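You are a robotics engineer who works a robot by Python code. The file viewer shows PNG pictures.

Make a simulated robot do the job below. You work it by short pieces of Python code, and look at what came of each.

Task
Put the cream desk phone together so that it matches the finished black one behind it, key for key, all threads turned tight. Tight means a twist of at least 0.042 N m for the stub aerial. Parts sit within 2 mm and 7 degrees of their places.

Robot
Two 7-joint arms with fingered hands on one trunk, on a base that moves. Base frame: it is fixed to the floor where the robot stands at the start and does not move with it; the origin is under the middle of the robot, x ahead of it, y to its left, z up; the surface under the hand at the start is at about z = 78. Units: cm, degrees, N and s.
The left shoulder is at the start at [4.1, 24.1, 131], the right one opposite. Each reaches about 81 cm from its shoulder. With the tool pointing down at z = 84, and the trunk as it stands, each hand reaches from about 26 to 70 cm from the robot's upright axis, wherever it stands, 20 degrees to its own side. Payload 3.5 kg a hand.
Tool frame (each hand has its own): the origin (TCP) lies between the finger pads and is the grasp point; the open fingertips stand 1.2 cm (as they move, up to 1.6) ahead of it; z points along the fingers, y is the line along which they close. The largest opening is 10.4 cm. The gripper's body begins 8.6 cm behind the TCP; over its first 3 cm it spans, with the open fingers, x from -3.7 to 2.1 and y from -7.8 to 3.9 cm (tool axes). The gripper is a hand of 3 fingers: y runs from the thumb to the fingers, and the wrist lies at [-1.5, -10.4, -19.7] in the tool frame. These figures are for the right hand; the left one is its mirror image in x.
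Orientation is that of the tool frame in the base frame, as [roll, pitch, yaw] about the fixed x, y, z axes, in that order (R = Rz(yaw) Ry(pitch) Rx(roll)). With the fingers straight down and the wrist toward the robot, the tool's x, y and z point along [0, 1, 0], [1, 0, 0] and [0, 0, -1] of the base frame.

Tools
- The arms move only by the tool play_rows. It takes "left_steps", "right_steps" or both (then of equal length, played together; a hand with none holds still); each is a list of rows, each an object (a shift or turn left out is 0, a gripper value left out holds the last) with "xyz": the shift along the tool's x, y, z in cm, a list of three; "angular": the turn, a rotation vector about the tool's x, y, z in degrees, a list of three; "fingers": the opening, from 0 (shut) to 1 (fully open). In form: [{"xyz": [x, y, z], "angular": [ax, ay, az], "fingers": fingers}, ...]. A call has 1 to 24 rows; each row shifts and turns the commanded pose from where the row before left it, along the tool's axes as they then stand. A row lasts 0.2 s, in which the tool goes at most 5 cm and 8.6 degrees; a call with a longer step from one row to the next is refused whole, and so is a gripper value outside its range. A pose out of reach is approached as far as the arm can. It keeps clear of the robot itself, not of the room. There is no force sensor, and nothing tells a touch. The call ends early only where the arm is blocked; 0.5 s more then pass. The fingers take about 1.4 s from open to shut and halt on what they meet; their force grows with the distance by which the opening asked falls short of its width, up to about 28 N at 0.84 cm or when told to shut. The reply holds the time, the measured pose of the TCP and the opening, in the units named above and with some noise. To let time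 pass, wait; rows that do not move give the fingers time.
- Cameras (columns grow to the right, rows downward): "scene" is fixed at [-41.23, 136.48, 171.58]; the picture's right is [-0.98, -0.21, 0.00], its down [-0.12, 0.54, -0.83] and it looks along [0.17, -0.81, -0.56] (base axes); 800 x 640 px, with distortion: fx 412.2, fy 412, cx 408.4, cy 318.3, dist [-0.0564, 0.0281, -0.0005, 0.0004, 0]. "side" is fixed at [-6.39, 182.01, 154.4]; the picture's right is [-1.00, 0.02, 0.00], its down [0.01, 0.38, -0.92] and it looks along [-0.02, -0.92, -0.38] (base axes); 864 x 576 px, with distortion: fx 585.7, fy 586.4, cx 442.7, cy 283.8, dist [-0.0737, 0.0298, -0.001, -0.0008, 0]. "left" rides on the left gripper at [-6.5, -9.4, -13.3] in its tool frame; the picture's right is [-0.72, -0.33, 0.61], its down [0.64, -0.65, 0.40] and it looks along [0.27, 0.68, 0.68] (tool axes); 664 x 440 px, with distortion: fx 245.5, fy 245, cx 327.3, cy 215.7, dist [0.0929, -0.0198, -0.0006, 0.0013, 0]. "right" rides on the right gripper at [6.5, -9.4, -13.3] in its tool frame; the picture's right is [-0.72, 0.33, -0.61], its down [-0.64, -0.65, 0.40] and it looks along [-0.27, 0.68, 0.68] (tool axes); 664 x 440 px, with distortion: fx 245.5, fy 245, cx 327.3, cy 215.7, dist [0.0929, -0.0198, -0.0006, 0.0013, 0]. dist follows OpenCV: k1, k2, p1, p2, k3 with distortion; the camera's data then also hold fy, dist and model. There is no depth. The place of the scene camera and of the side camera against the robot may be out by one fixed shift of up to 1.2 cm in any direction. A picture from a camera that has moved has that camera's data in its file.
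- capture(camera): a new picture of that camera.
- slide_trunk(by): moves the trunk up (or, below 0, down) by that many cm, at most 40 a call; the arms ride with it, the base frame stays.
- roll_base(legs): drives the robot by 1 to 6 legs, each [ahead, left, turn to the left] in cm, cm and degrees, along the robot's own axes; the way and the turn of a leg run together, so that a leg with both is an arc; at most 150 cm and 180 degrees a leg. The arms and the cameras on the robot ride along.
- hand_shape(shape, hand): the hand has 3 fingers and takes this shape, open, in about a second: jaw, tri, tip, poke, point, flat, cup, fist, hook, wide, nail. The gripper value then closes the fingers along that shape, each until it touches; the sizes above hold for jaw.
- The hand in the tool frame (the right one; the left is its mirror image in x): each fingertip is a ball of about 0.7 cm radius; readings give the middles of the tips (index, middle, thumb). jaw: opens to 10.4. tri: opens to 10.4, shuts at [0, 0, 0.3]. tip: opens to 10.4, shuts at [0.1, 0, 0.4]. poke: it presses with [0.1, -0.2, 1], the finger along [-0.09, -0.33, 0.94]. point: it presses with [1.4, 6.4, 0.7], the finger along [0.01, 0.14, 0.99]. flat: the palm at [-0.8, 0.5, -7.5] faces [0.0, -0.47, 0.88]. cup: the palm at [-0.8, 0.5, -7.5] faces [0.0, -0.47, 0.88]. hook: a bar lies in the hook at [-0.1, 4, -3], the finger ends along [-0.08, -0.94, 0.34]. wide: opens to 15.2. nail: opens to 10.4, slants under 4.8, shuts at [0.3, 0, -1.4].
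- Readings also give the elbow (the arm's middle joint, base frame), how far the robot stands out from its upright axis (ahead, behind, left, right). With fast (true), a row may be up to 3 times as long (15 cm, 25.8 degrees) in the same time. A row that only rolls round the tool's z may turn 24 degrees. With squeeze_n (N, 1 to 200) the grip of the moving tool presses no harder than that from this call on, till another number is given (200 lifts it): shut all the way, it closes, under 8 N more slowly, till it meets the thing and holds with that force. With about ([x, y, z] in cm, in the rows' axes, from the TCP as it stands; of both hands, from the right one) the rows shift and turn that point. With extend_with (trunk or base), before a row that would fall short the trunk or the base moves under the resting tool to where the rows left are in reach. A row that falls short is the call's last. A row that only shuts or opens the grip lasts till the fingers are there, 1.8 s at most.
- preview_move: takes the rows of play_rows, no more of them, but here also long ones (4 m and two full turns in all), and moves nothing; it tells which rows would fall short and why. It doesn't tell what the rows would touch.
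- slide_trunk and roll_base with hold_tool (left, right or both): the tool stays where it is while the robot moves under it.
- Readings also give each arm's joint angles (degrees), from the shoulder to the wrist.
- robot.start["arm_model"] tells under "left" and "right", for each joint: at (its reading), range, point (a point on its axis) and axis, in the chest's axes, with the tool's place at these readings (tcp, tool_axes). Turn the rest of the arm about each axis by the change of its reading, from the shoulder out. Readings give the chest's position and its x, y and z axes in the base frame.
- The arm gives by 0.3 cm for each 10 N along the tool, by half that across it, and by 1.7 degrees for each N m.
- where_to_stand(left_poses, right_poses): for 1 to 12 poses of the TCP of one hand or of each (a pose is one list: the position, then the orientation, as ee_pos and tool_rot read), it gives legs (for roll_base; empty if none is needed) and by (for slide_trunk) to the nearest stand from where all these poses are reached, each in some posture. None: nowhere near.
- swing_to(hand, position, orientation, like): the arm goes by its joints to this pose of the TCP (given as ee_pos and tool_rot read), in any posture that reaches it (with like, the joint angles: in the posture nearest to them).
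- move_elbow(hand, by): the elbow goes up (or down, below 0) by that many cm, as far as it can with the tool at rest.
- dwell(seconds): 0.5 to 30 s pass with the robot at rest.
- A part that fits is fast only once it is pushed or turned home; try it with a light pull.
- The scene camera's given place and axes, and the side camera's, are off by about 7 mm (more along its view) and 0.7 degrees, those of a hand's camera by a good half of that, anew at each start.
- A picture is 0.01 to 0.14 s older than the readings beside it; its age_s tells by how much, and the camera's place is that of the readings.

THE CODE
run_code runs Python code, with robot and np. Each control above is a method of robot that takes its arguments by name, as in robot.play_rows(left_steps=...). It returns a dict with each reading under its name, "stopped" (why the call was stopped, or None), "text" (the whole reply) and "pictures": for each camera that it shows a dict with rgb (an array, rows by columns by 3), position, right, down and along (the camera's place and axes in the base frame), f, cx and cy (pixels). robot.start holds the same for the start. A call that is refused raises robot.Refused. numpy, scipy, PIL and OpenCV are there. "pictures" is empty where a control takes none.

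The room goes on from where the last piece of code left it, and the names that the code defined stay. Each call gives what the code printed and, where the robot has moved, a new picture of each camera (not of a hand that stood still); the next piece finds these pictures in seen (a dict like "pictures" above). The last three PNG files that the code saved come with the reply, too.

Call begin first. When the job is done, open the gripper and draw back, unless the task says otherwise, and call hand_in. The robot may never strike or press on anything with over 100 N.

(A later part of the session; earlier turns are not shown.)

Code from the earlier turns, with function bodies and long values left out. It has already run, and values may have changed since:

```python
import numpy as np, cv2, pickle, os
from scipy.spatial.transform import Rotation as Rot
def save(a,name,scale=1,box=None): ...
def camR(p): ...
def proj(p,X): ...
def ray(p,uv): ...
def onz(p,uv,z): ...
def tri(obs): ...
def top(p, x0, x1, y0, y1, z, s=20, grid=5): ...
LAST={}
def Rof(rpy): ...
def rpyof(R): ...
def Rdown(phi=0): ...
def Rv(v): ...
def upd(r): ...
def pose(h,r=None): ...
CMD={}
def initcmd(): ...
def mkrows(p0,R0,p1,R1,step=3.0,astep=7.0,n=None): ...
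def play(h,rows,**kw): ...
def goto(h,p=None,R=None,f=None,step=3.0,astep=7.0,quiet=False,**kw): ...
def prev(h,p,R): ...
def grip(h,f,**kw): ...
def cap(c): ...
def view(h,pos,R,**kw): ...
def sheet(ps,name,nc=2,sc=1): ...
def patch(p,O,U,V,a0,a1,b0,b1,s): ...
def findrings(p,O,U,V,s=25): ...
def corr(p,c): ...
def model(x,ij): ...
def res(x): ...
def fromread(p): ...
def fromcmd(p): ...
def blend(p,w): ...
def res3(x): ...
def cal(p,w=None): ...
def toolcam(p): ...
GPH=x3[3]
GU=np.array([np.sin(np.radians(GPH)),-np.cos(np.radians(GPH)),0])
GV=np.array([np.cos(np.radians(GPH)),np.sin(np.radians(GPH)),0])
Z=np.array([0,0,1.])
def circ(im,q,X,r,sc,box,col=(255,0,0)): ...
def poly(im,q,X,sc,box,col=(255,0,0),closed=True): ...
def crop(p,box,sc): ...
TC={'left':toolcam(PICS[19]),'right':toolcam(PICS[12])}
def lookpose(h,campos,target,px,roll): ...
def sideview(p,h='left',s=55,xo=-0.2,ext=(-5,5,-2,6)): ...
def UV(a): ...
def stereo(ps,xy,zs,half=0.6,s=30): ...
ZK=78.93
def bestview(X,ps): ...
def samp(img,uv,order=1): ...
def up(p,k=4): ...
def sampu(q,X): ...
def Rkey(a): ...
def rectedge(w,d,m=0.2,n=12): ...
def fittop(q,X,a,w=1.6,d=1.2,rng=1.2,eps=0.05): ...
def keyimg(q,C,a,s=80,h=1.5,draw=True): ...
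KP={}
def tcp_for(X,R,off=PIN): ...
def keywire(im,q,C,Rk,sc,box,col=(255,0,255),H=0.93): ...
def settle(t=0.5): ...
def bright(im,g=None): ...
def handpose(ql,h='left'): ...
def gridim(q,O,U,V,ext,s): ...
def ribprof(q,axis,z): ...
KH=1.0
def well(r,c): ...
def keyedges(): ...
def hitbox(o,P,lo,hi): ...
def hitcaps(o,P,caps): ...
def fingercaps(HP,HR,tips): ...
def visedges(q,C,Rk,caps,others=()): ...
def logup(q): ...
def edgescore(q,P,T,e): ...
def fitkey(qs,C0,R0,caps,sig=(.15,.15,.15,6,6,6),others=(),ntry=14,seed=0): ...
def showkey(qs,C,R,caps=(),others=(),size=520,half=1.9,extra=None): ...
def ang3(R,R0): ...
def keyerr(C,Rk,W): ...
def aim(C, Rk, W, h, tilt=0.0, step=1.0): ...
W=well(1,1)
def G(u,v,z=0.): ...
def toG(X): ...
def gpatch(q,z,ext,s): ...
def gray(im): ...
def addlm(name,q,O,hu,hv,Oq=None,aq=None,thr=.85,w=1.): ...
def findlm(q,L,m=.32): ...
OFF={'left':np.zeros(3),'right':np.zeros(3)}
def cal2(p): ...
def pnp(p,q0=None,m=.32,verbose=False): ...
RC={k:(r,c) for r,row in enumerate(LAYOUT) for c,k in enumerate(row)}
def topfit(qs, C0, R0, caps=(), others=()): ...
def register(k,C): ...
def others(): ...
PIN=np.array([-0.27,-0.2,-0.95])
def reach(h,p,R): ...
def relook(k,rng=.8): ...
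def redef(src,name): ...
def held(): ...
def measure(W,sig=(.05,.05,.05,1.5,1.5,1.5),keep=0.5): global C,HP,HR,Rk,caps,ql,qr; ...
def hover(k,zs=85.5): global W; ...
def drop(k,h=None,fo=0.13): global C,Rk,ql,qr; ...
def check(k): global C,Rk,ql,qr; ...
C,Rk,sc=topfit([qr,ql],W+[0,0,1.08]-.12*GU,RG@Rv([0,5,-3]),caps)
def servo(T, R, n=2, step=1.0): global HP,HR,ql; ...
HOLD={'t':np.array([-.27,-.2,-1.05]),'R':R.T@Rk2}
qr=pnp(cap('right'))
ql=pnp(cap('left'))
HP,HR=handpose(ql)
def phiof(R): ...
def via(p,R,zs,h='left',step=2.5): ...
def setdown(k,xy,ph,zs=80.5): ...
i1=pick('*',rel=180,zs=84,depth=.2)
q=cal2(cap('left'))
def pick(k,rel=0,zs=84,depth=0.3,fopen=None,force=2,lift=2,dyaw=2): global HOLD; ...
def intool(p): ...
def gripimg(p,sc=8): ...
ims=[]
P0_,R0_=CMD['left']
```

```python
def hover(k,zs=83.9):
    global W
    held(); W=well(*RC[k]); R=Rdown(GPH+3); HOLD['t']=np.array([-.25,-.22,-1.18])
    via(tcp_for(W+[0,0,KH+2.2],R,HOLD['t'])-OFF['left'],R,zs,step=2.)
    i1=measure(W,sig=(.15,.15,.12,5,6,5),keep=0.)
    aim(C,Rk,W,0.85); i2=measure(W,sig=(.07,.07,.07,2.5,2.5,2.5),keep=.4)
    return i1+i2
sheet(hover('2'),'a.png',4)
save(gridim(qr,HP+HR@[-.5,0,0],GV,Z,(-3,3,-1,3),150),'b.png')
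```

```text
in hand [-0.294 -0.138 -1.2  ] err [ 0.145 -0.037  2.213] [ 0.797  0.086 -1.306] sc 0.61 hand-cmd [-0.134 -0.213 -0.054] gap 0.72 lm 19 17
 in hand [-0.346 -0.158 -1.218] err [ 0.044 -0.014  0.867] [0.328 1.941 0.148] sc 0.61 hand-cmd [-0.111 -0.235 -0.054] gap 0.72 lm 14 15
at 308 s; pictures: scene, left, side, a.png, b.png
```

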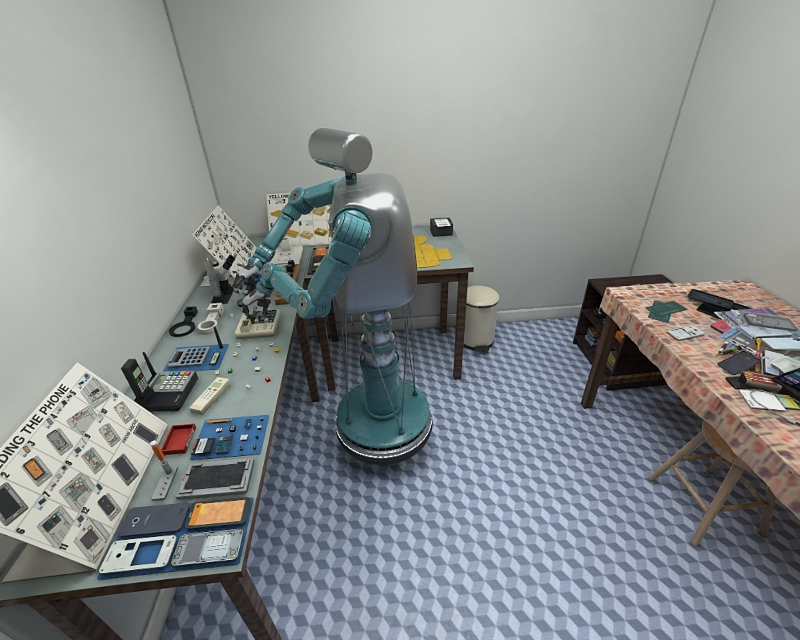

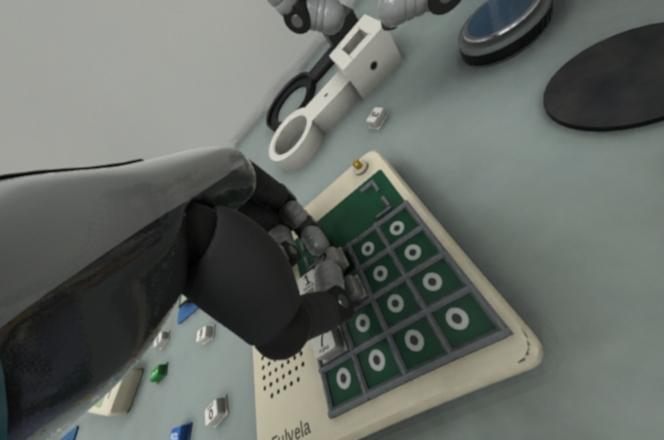

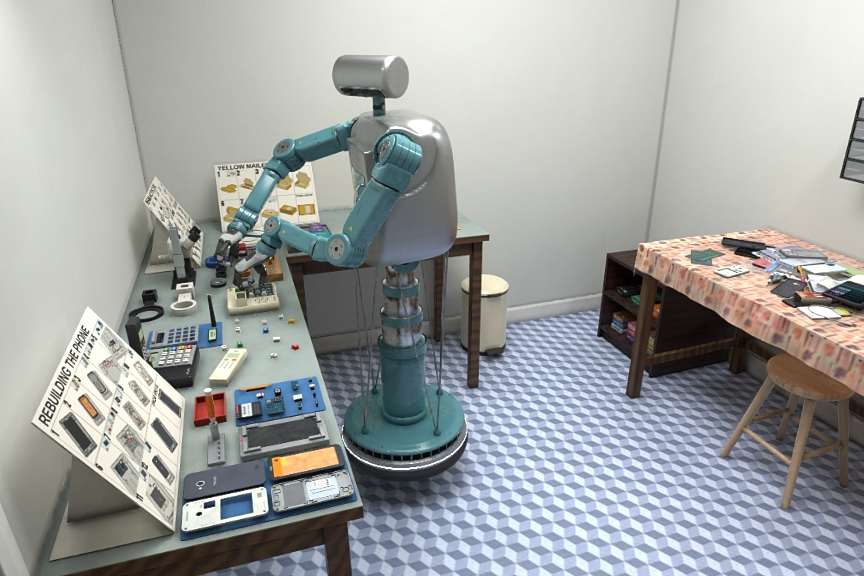

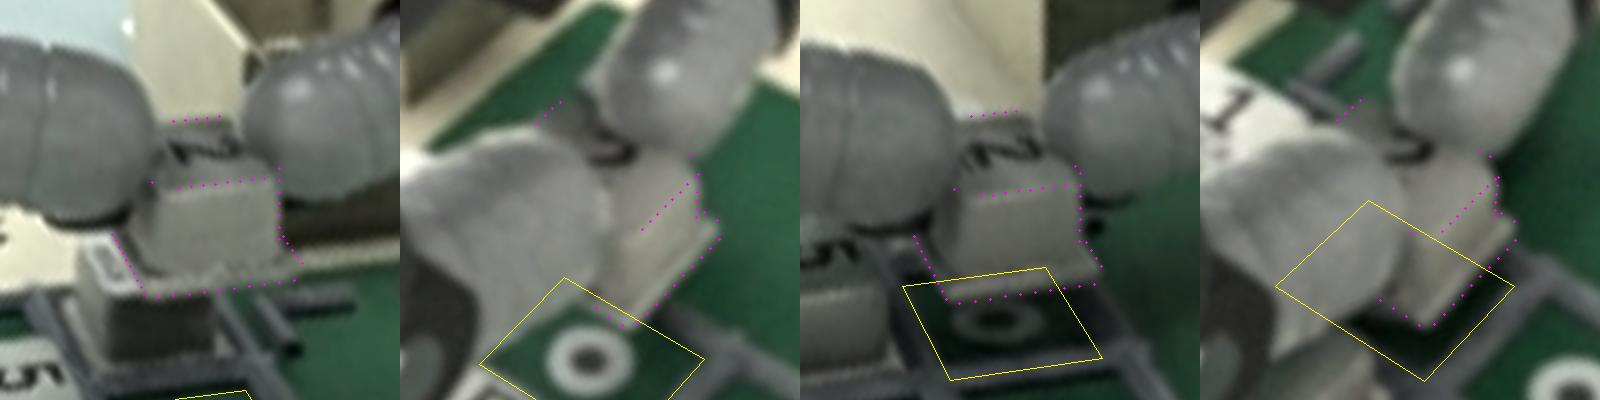

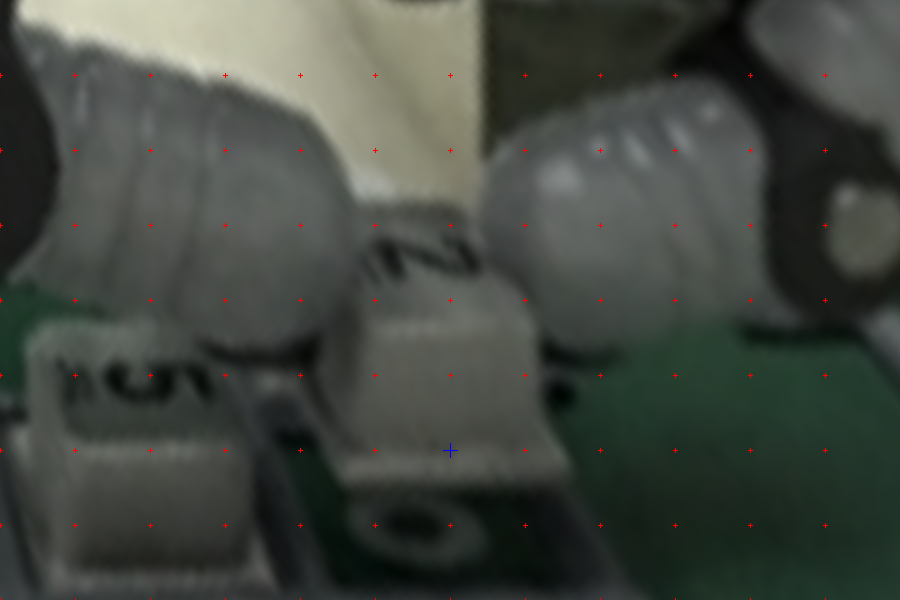

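```python
def drop(k,h=None,fo=0.12,bias=(0,0)):
    global C,Rk,qr,ql
    h=h or max(.22,-HOLD['t'][2]-.60); Wb=W+bias[0]*GU+bias[1]*GV
    for i in range(3):
        aim(C,Rk,Wb,h); i1=measure(W,keep=.7); e,ea=keyerr(C,Rk,Wb)
        if np.abs(e[:2]).max()<.05 and e[2]<h+.08: break
    print(' release at',e,ea)
    grip('left',fo)
    goto('left',CMD['left'][0]+[0,0,1.2],step=.6,quiet=True); goto('left',CMD['left'][0]+[0,0,3]-1.5*GU,step=1.5,quiet=True)
    return i1+check(k)
sheet(drop('2'),'a.png',4)
```

```text
in hand [-0.317 -0.205 -1.187] err [-0.006 -0.022  0.585] [ 1.194 -0.312  1.949] sc 0.64 hand-cmd [-0.101 -0.202 -0.055] gap 0.72 lm 14 15
 release at [-0.021  0.008  0.602] [0.735 0.755 0.705]
SEATED 2 [-0.    -0.016  0.997] [-0.17  -0.195 -0.172] 172
at 313 s; pictures: scene, left, side, a.png
```

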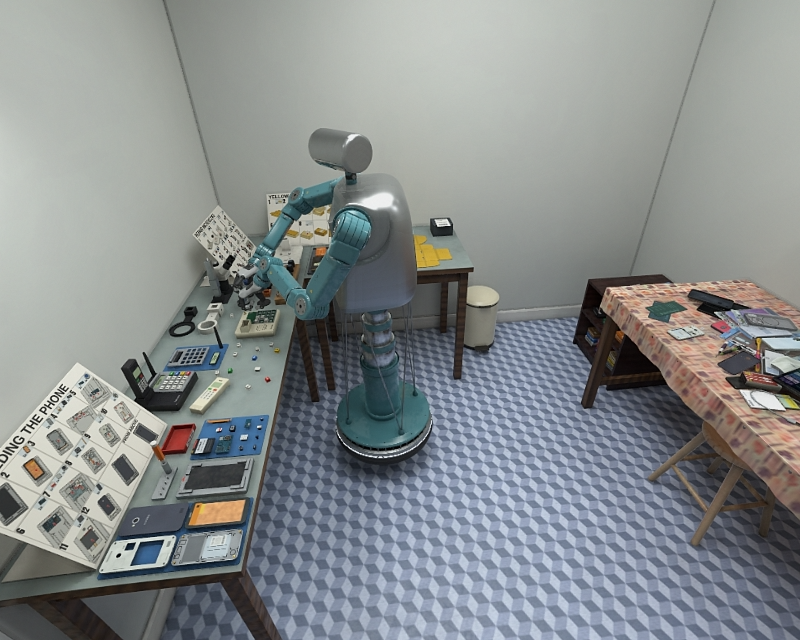

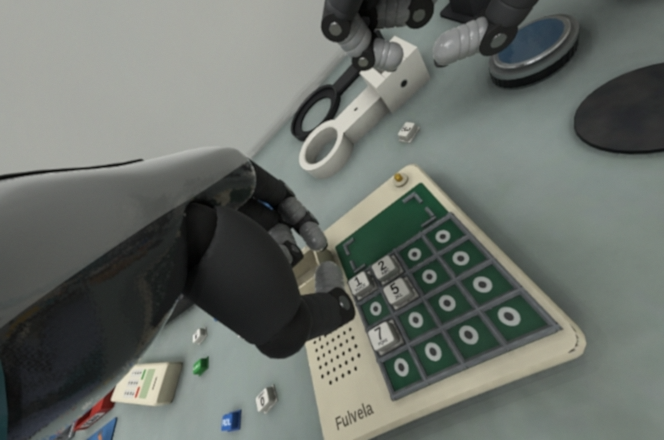

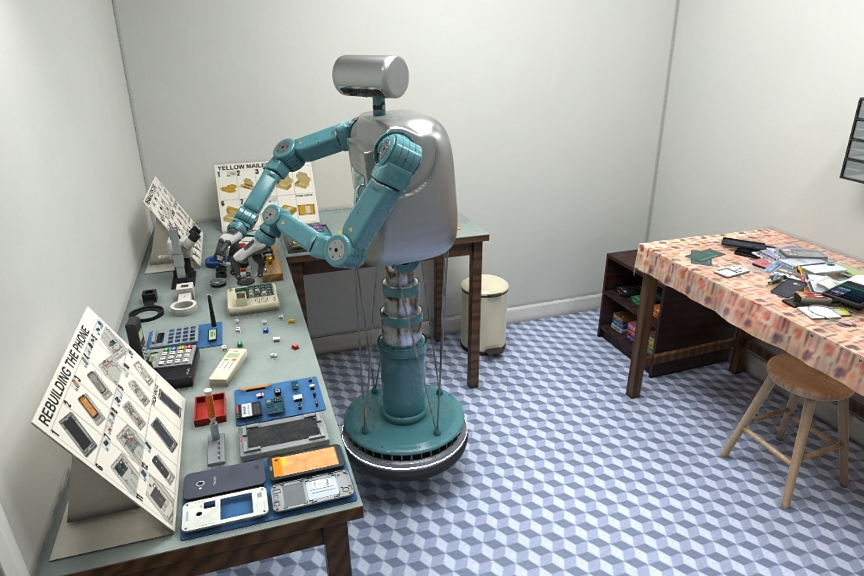

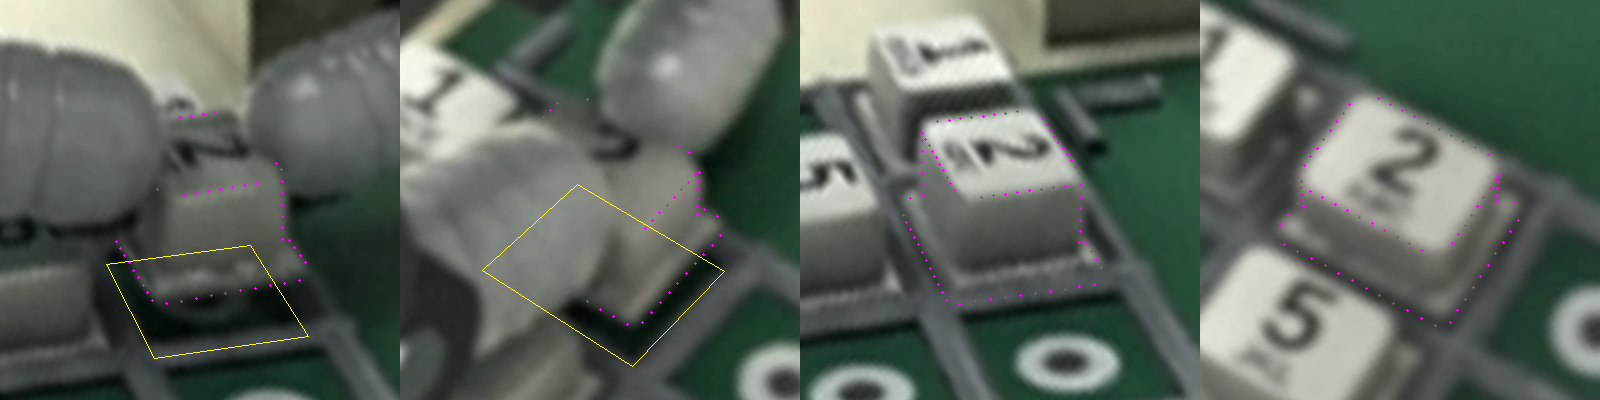

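```python
OFF['left']=np.array([-.06,-.15,-.05])
via([38,42,84],Rdown(11),85); settle(); q=cal2(cap('left'))
Cs,as_,sc=fittop(q,[35.5,38.95,ZK],101,w=1.9,d=1.5,rng=.5); print(Cs,as_,sc)
save(keyimg(q,Cs,as_,120),'a.png')
upd(robot.hand_shape(shape='tip',hand='left')); r=grip('left',.3); print(r['left_fingertips'],r['left_finger_gap'])
TIP=np.array([-.07,-.07,.34]); ph=as_-90
for th in (35,-50):
    R=Rdown(ph)@Rv([0,th,0]); print(th,prev('left',tcp_for([Cs[0],Cs[1],78.85],R,TIP),R))
```

```text
[35.551 38.888 78.93 ] 101.87873478304594 46.440216064453125
[[-0.01, 2.06, 0.42], [0.97, -0.36, -5.05], [0.01, -2.26, 0.22]] 2.97
35 every row is in reach
left fingertips at the last pose, as now bent (base frame): [[37.5, 39.2, 79.0], [35.7, 36.4, 83.9], [33.3, 38.3, 79.0]]
-50 every row is in reach
left fingertips at the last pose, as now bent (base frame): [[37.6, 39.2, 78.9], [34.3, 43.3, 81.7], [33.3, 38.4, 78.9]]
at 320 s; pictures: scene, left, side, a.png
```

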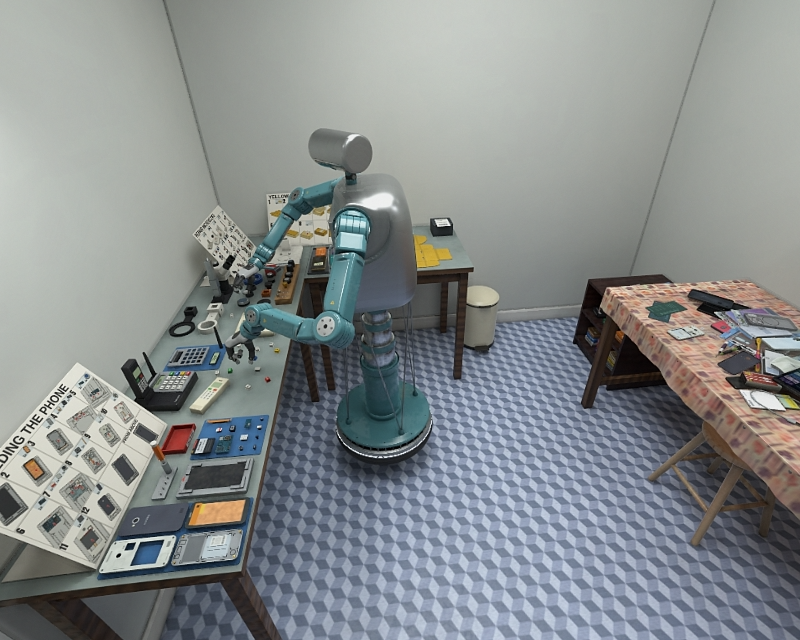

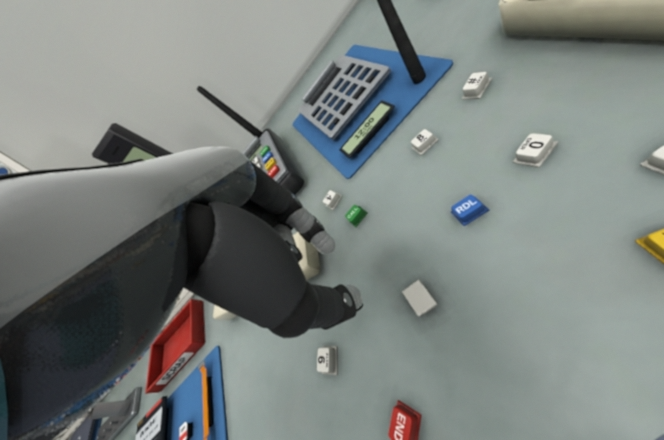

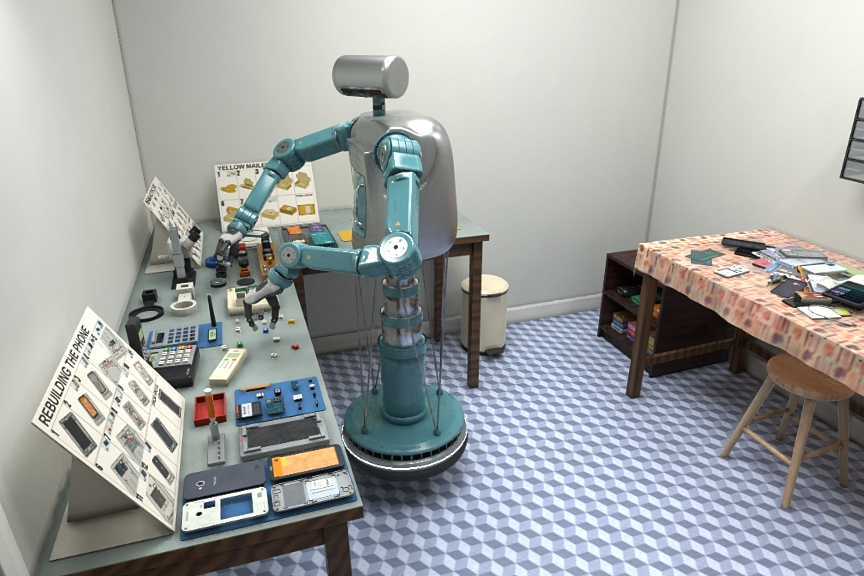

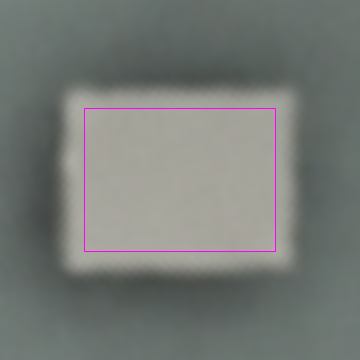

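```python
Rr=Rdown(ph); right_=-Rr[:,0]
Ra=Rr@Rv([0,35,0]); Rb=Rr@Rv([0,-50,0])
X=np.array([Cs[0],Cs[1],78.84])+.08*right_
T=tcp_for(X,Ra,TIP)-OFF['left']
goto('left',T+[0,0,4],Ra,step=1.5); goto('left',T+[0,0,1],Ra,step=1); goto('left',T,Ra,step=.5); settle(); p1=cap('left')
r=grip('left',0,squeeze_n=3); print(r['left_finger_gap'],r['left_fingertips']); p2=cap('left')
goto('left',T+[0,0,.6],step=.5); p3=cap('left'); print(LAST['left_finger_gap'])
box=(300,220,380,310); ims=[]
for p in(p1,p2,p3):
    im=bright(crop(p,box,6))
    if p is p1: keywire(im,cal2(p),Cs-[0,0,1],Rkey(as_)@Rv([180,0,0]),6,box,H=1.0)
    ims.append(im)
sheet(ims,'a.png',3)
```

```text
left at [35.71 38.7  83.25] err [-0.01 -0.14  0.04] [ 0.3  0.1 -0.5] gap 3.19 t 321.7
left at [35.7  38.73 80.45] err [-0.02 -0.11  0.24] [ 0.2  0.2 -0.4] gap 3.19 t 322.6
left at [35.68 38.65 79.35] err [-0.04 -0.19  0.14] [ 0.3  0.2 -0.4] gap 3.19 t 323.3
1.35 [[-0.11, 1.17, 0.39], [0.82, -0.34, -5.23], [0.01, -1.79, 0.34]]
left at [35.86 38.58 80.03] err [ 0.14 -0.26  0.22] [ 0.2  0.2 -0.5] gap 0.85 t 326.2
0.85
at 326 s; pictures: scene, left, side, a.png
```

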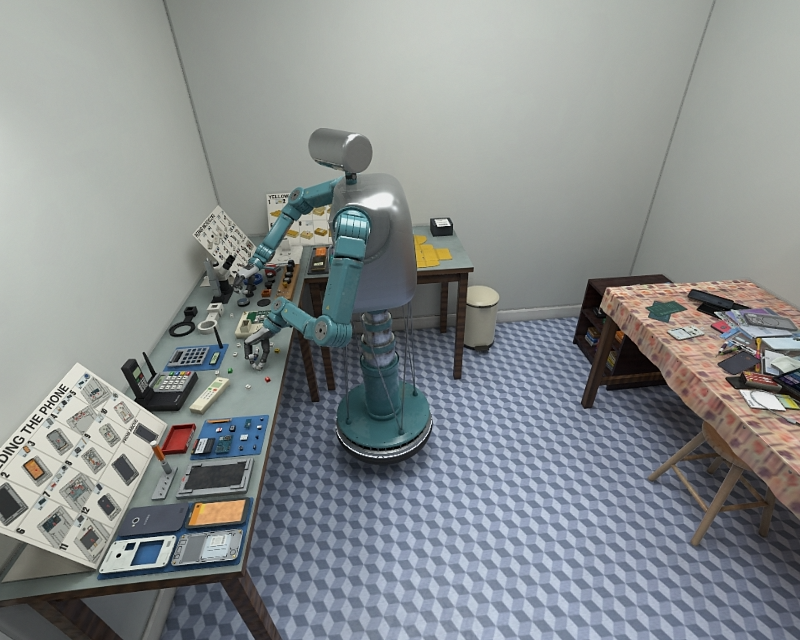

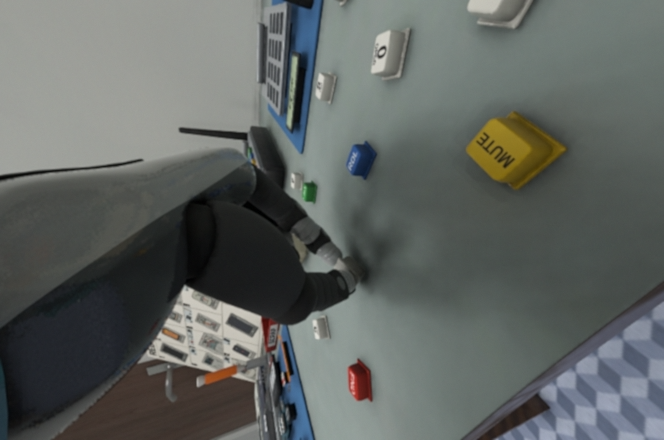

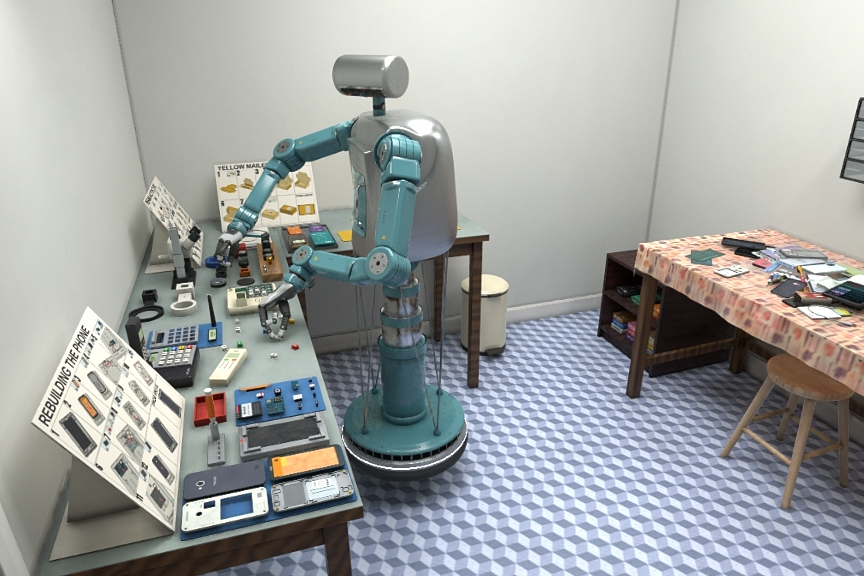

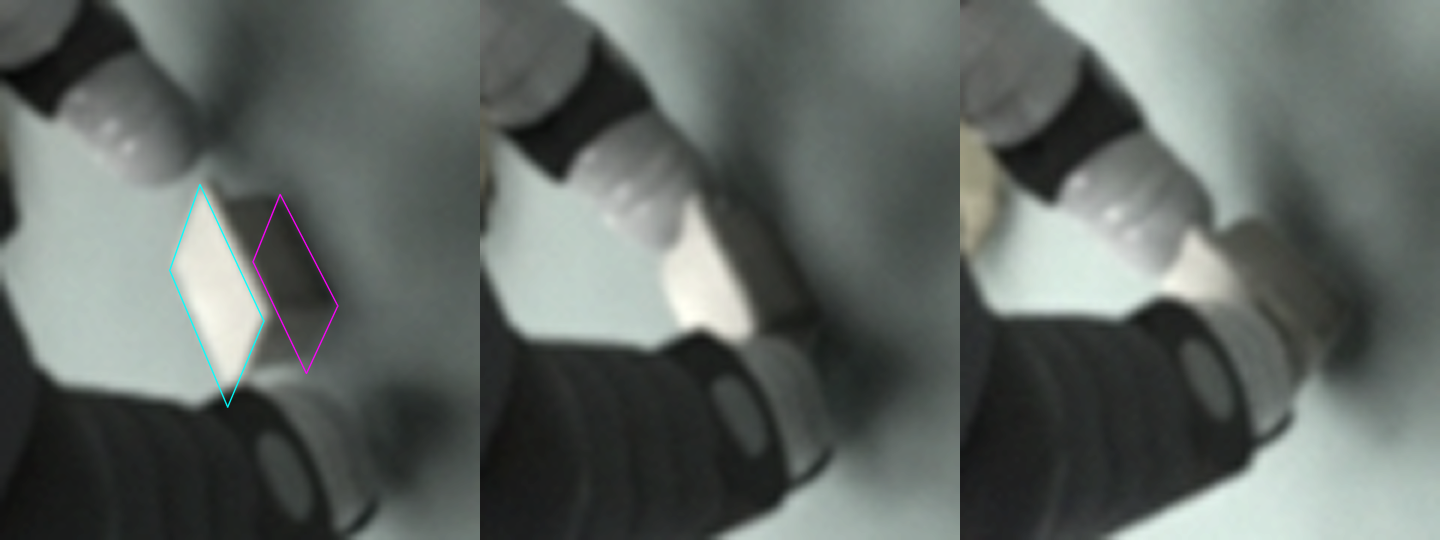

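```python
r=grip('left',0.3); p1=cap('left')
goto('left',T+[0,0,3],Ra,step=1,quiet=True); goto('left',[38,42,84],Rdown(11),quiet=True); settle(); q=cal2(cap('left'))
sheet([cv2.resize(bright(crop(p1,box,6)),(640,720)),top(q,31.5,40.5,35,43,ZK,80,1)],'a.png')
```

```text
at 330 s; pictures: scene, left, side, a.png
```

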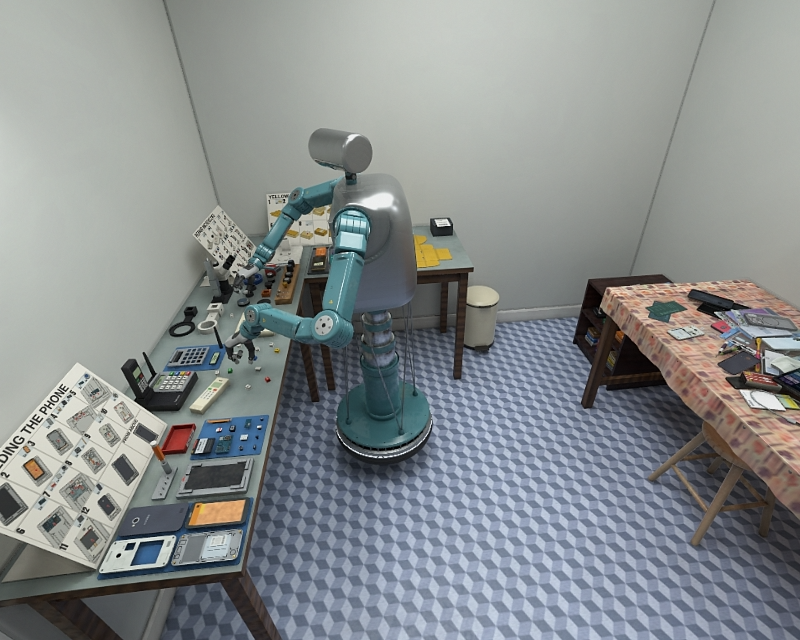

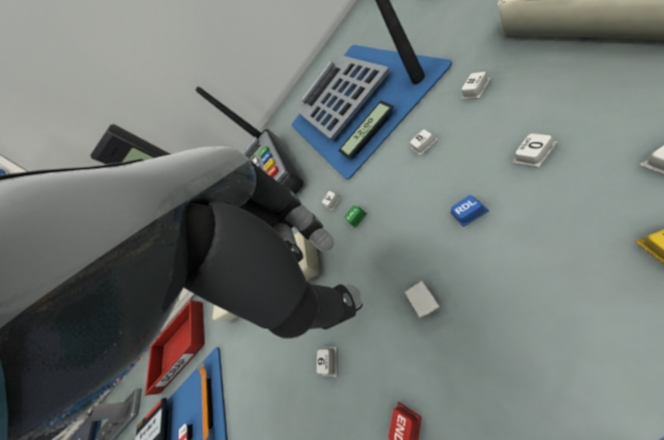

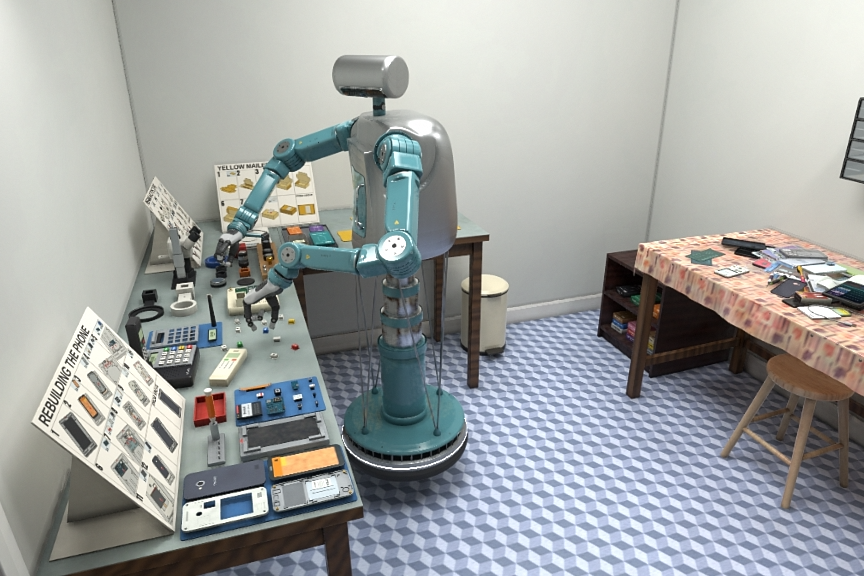

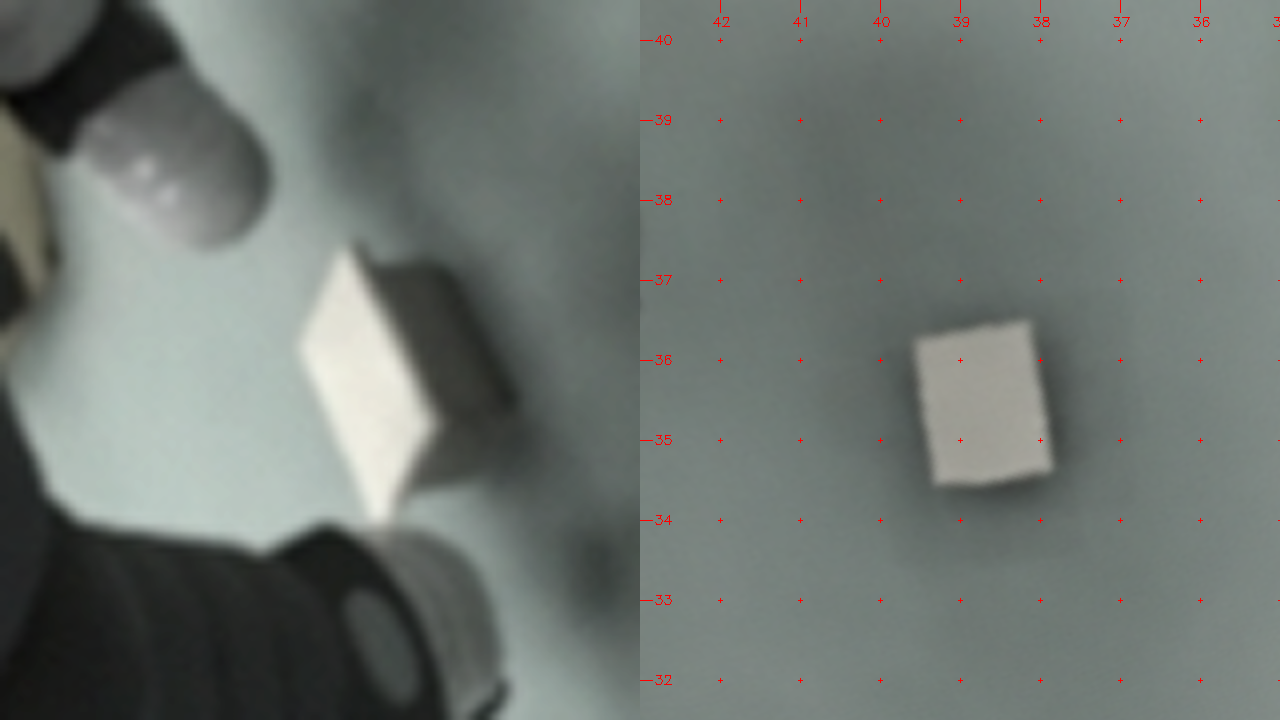

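```python
Cs,as_,sc=fittop(q,Cs,as_,w=1.9,d=1.5,rng=.4); print(Cs,as_,sc); ph=as_-90
Rr=Rdown(ph); right_=-Rr[:,0]; Ra=Rr@Rv([0,35,0]); Rb=Rr@Rv([0,-50,0])
TIP=np.array([-.07,-.15,.34])
X=np.array([Cs[0],Cs[1],78.84])+.05*right_
T=tcp_for(X,Ra,TIP)-OFF['left']
goto('left',T+[0,0,4],Ra,step=1.5,quiet=True); goto('left',T+[0,0,1],Ra,step=1,quiet=True)
def shift(p0,p1,box):
    a=gray(crop(p0,box,4)); b=gray(crop(p1,box,4)); wn=cv2.createHanningWindow(a.shape[::-1],cv2.CV_32F)
    return np.array(cv2.phaseCorrelate(a,b,wn)[0])/4
pp=None
for dz in (.3,.15,0,-.15,-.3,-.45):
    goto('left',T+[0,0,dz],Ra,step=.5,quiet=True); settle(); p=cap('left')
    q=cal2(p); Cm,_,_=fittop(q,*KP['MUTE'],rng=.4); Cr,_,_=fittop(q,*KP['RDL'],rng=.4)
    print(dz,pose('left')[0]-CMD['left'][0],proj(q,Cm),proj(q,Cr),LAST['left_fingertips'])
    if dz<-.1 and pose('left')[0][2]-CMD['left'][0][2]>.35: break
save(bright(crop(p,box,6)),'a.png')
```

```text
[35.435 38.717 78.93 ] 98.8470594089754 46.61016845703125
0.3 [ 0.058 -0.335  0.171] [471.685 134.806] [343.978 159.112] [[-0.04, 2.26, 0.41], [0.98, -0.47, -4.71], [0.0, -2.27, 0.31]]
0.15 [ 0.008 -0.215  0.201] [469.008 133.945] [342.105 158.947] [[-0.04, 2.26, 0.41], [0.98, -0.47, -4.71], [0.0, -2.27, 0.31]]
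0 [-0.042 -0.195  0.191] [465.591 133.438] [340.029 158.672] [[-0.04, 2.26, 0.41], [0.98, -0.47, -4.71], [0.0, -2.27, 0.31]]
-0.15 [ 0.018 -0.175  0.111] [462.511 133.062] [337.952 158.601] [[-0.04, 2.26, 0.41], [0.98, -0.47, -4.71], [0.0, -2.27, 0.31]]
-0.3 [ 0.078 -0.125  0.241] [461.063 134.545] [337.31  159.226] [[0.01, 2.06, 0.36], [0.92, -0.41, -5.19], [0.02, -2.21, 0.31]]
-0.45 [ 0.048 -0.145  0.341] [458.207 135.06 ] [336.512 159.165] [[0.01, 2.06, 0.36], [0.92, -0.41, -4.88], [0.06, -2.16, 0.17]]
at 340 s; pictures: scene, left, side, a.png
```

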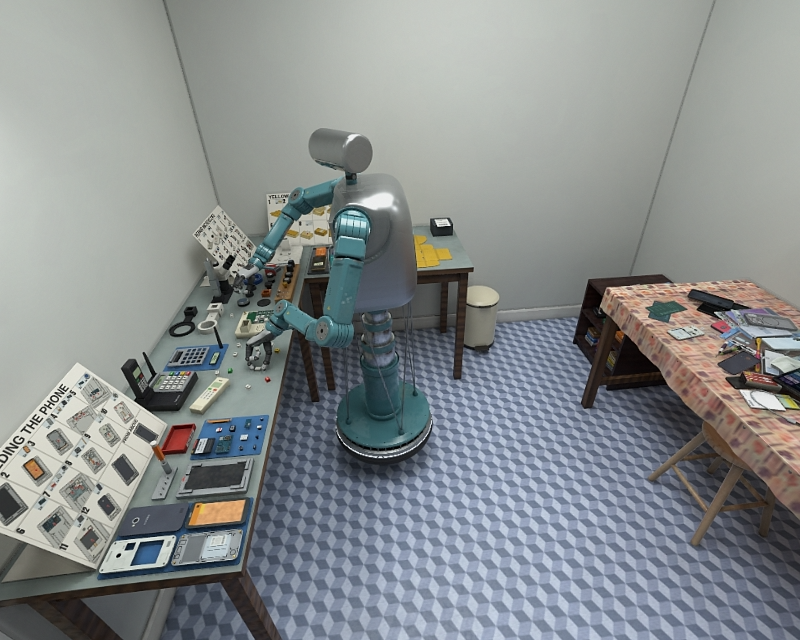

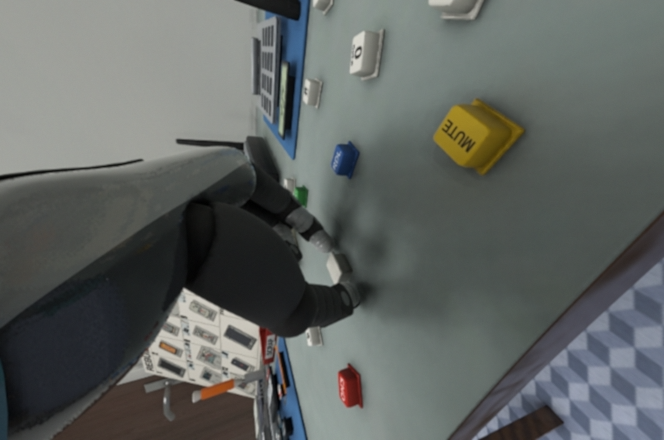

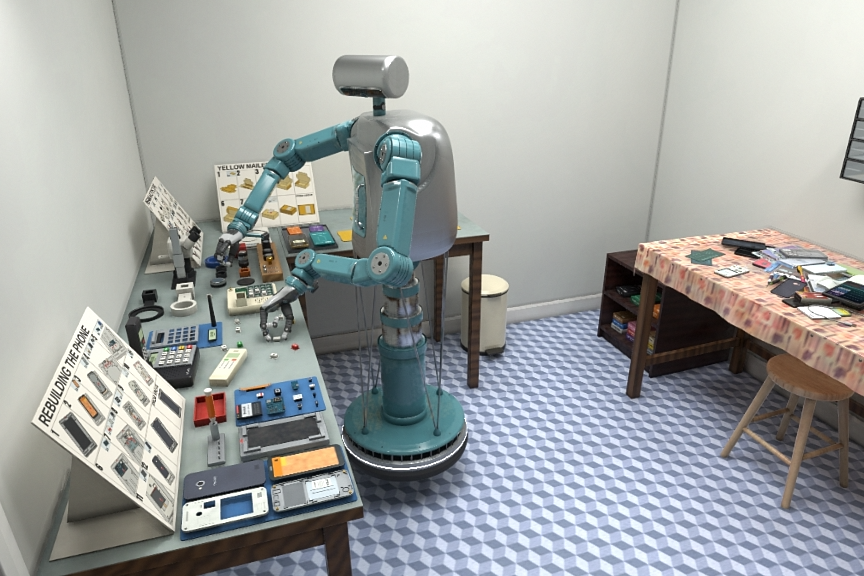

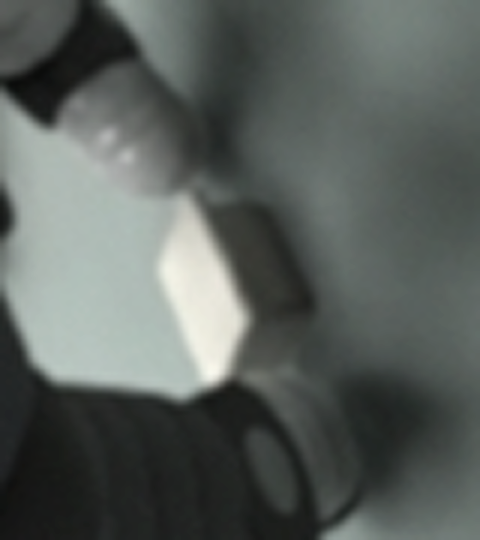

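```python
goto('left',T+[0,0,-.19],Ra,step=.5,quiet=True); settle(); p1=cap('left')
r=grip('left',0,squeeze_n=2); print(r['left_finger_gap'],r['left_fingertips']); r=settle(); print(r['left_finger_gap'],r['left_fingertips']);p2=cap('left')
goto('left',T+[0,0,.3],step=.3); settle(); p3=cap('left'); print(LAST['left_finger_gap'],LAST['left_fingertips'])
sheet([bright(crop(p,box,6)) for p in (p1,p2,p3)],'a.png',3)
```

```text
0.84 [[-0.03, 1.5, 0.62], [0.89, -0.42, -4.77], [-0.01, -1.72, 0.39]]
1.19 [[-0.01, 1.34, 0.56], [0.89, -0.4, -5.02], [-0.07, -1.75, 0.28]]
left at [35.7  38.41 79.54] err [ 0.03 -0.29  0.03] [ 0.3  0.  -0.2] gap 1.21 t 343.0
1.21 [[0.03, 1.26, 0.51], [0.89, -0.4, -5.02], [-0.07, -1.75, 0.28]]
at 344 s; pictures: scene, left, side, a.png
```

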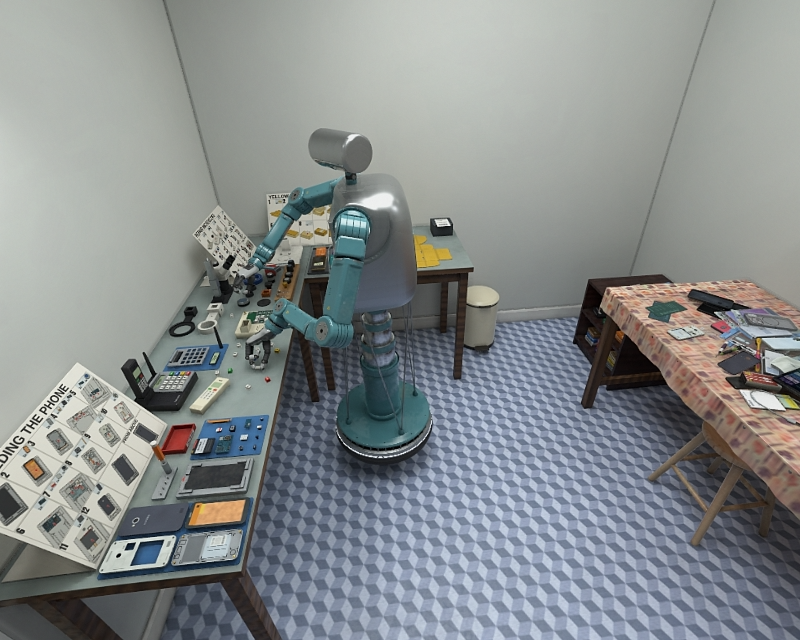

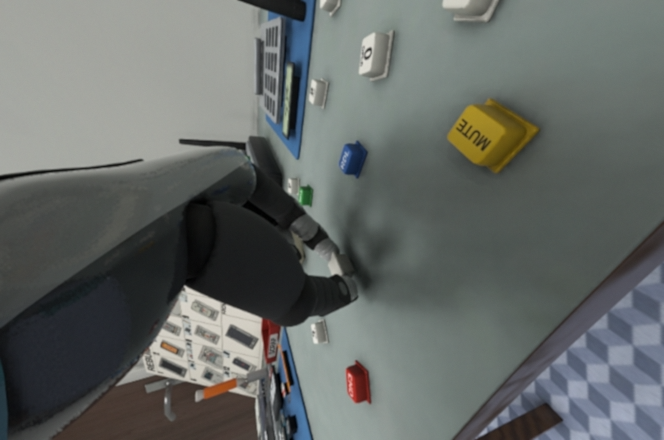

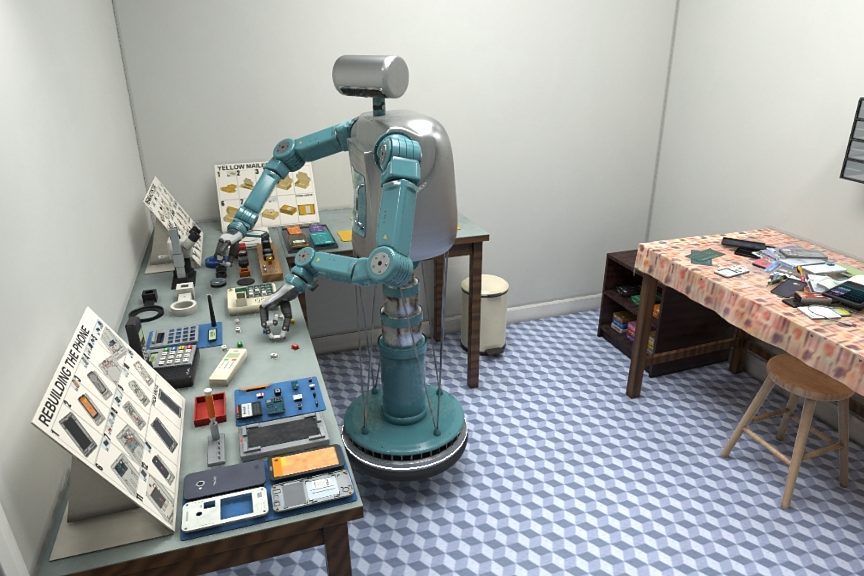

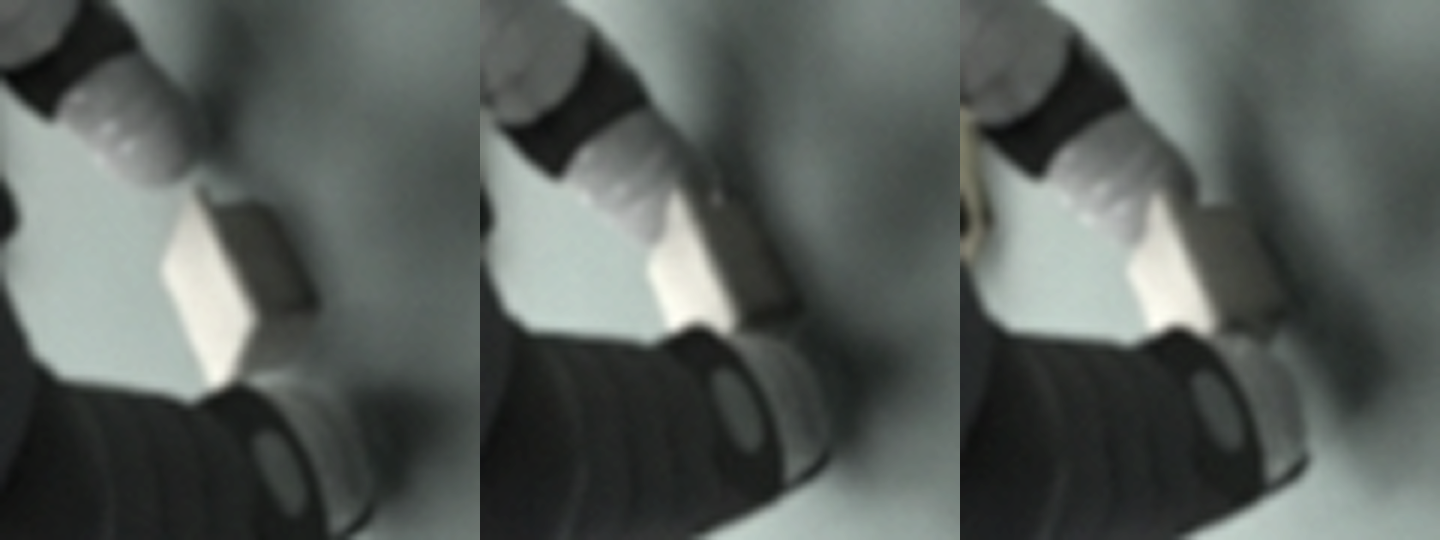

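```python
def rollabout(h,R1,off,X1=None,astep=6.):
    P0,R0=CMD[h]; X0=P0+R0@off; X1=X0 if X1 is None else np.array(X1,float)
    rv=Rot.from_matrix(R0.T@R1).as_rotvec(); n=int(max(1,np.ceil(np.degrees(np.linalg.norm(rv))/astep),np.ceil(np.linalg.norm(X1-X0)/2)))
    rows=[];Pp,Rp=P0,R0
    for i in range(1,n+1):
        R=R0@Rot.from_rotvec(rv*i/n).as_matrix(); P=X0+(X1-X0)*i/n-R@off
        rows+=mkrows(Pp,Rp,P,R,n=1); Pp,Rp=P,R
    r=play(h,rows); CMD[h]=(Pp,Rp) if not r['stopped'] else pose(h)
    print(h,'at',pose(h)[0],'err',pose(h)[0]-Pp,'gap',LAST[h+'_finger_gap'],'t',LAST['t'])
rollabout('left',Rb,TIP,X-OFF['left']+[0,0,.45]); p1=cap('left')
goto('left',tcp_for(X-[0,0,.03],Rb,TIP)-OFF['left'],step=.3); p2=cap('left')
grip('left',.3); p3=cap('left')
goto('left',CMD['left'][0]+[0,0,3],step=1,quiet=True); goto('left',[38,42,84],Rdown(11),quiet=True); settle(); q=cal2(cap('left'))
sheet([bright(crop(p,box,6)) for p in (p1,p2,p3)]+[top(q,33,39,36,41.334,79.2,90,1)],'a.png',4,.8)
```

```text
left at [35.62 39.04 79.74] err [ 0.016 -0.103  0.235] gap 1.23 t 347.1
left at [35.65 38.92 79.15] err [ 0.05 -0.22  0.13] [ 0.4  0.3 -0.3] gap 1.24 t 347.8
at 353 s; pictures: scene, left, side, a.png
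```

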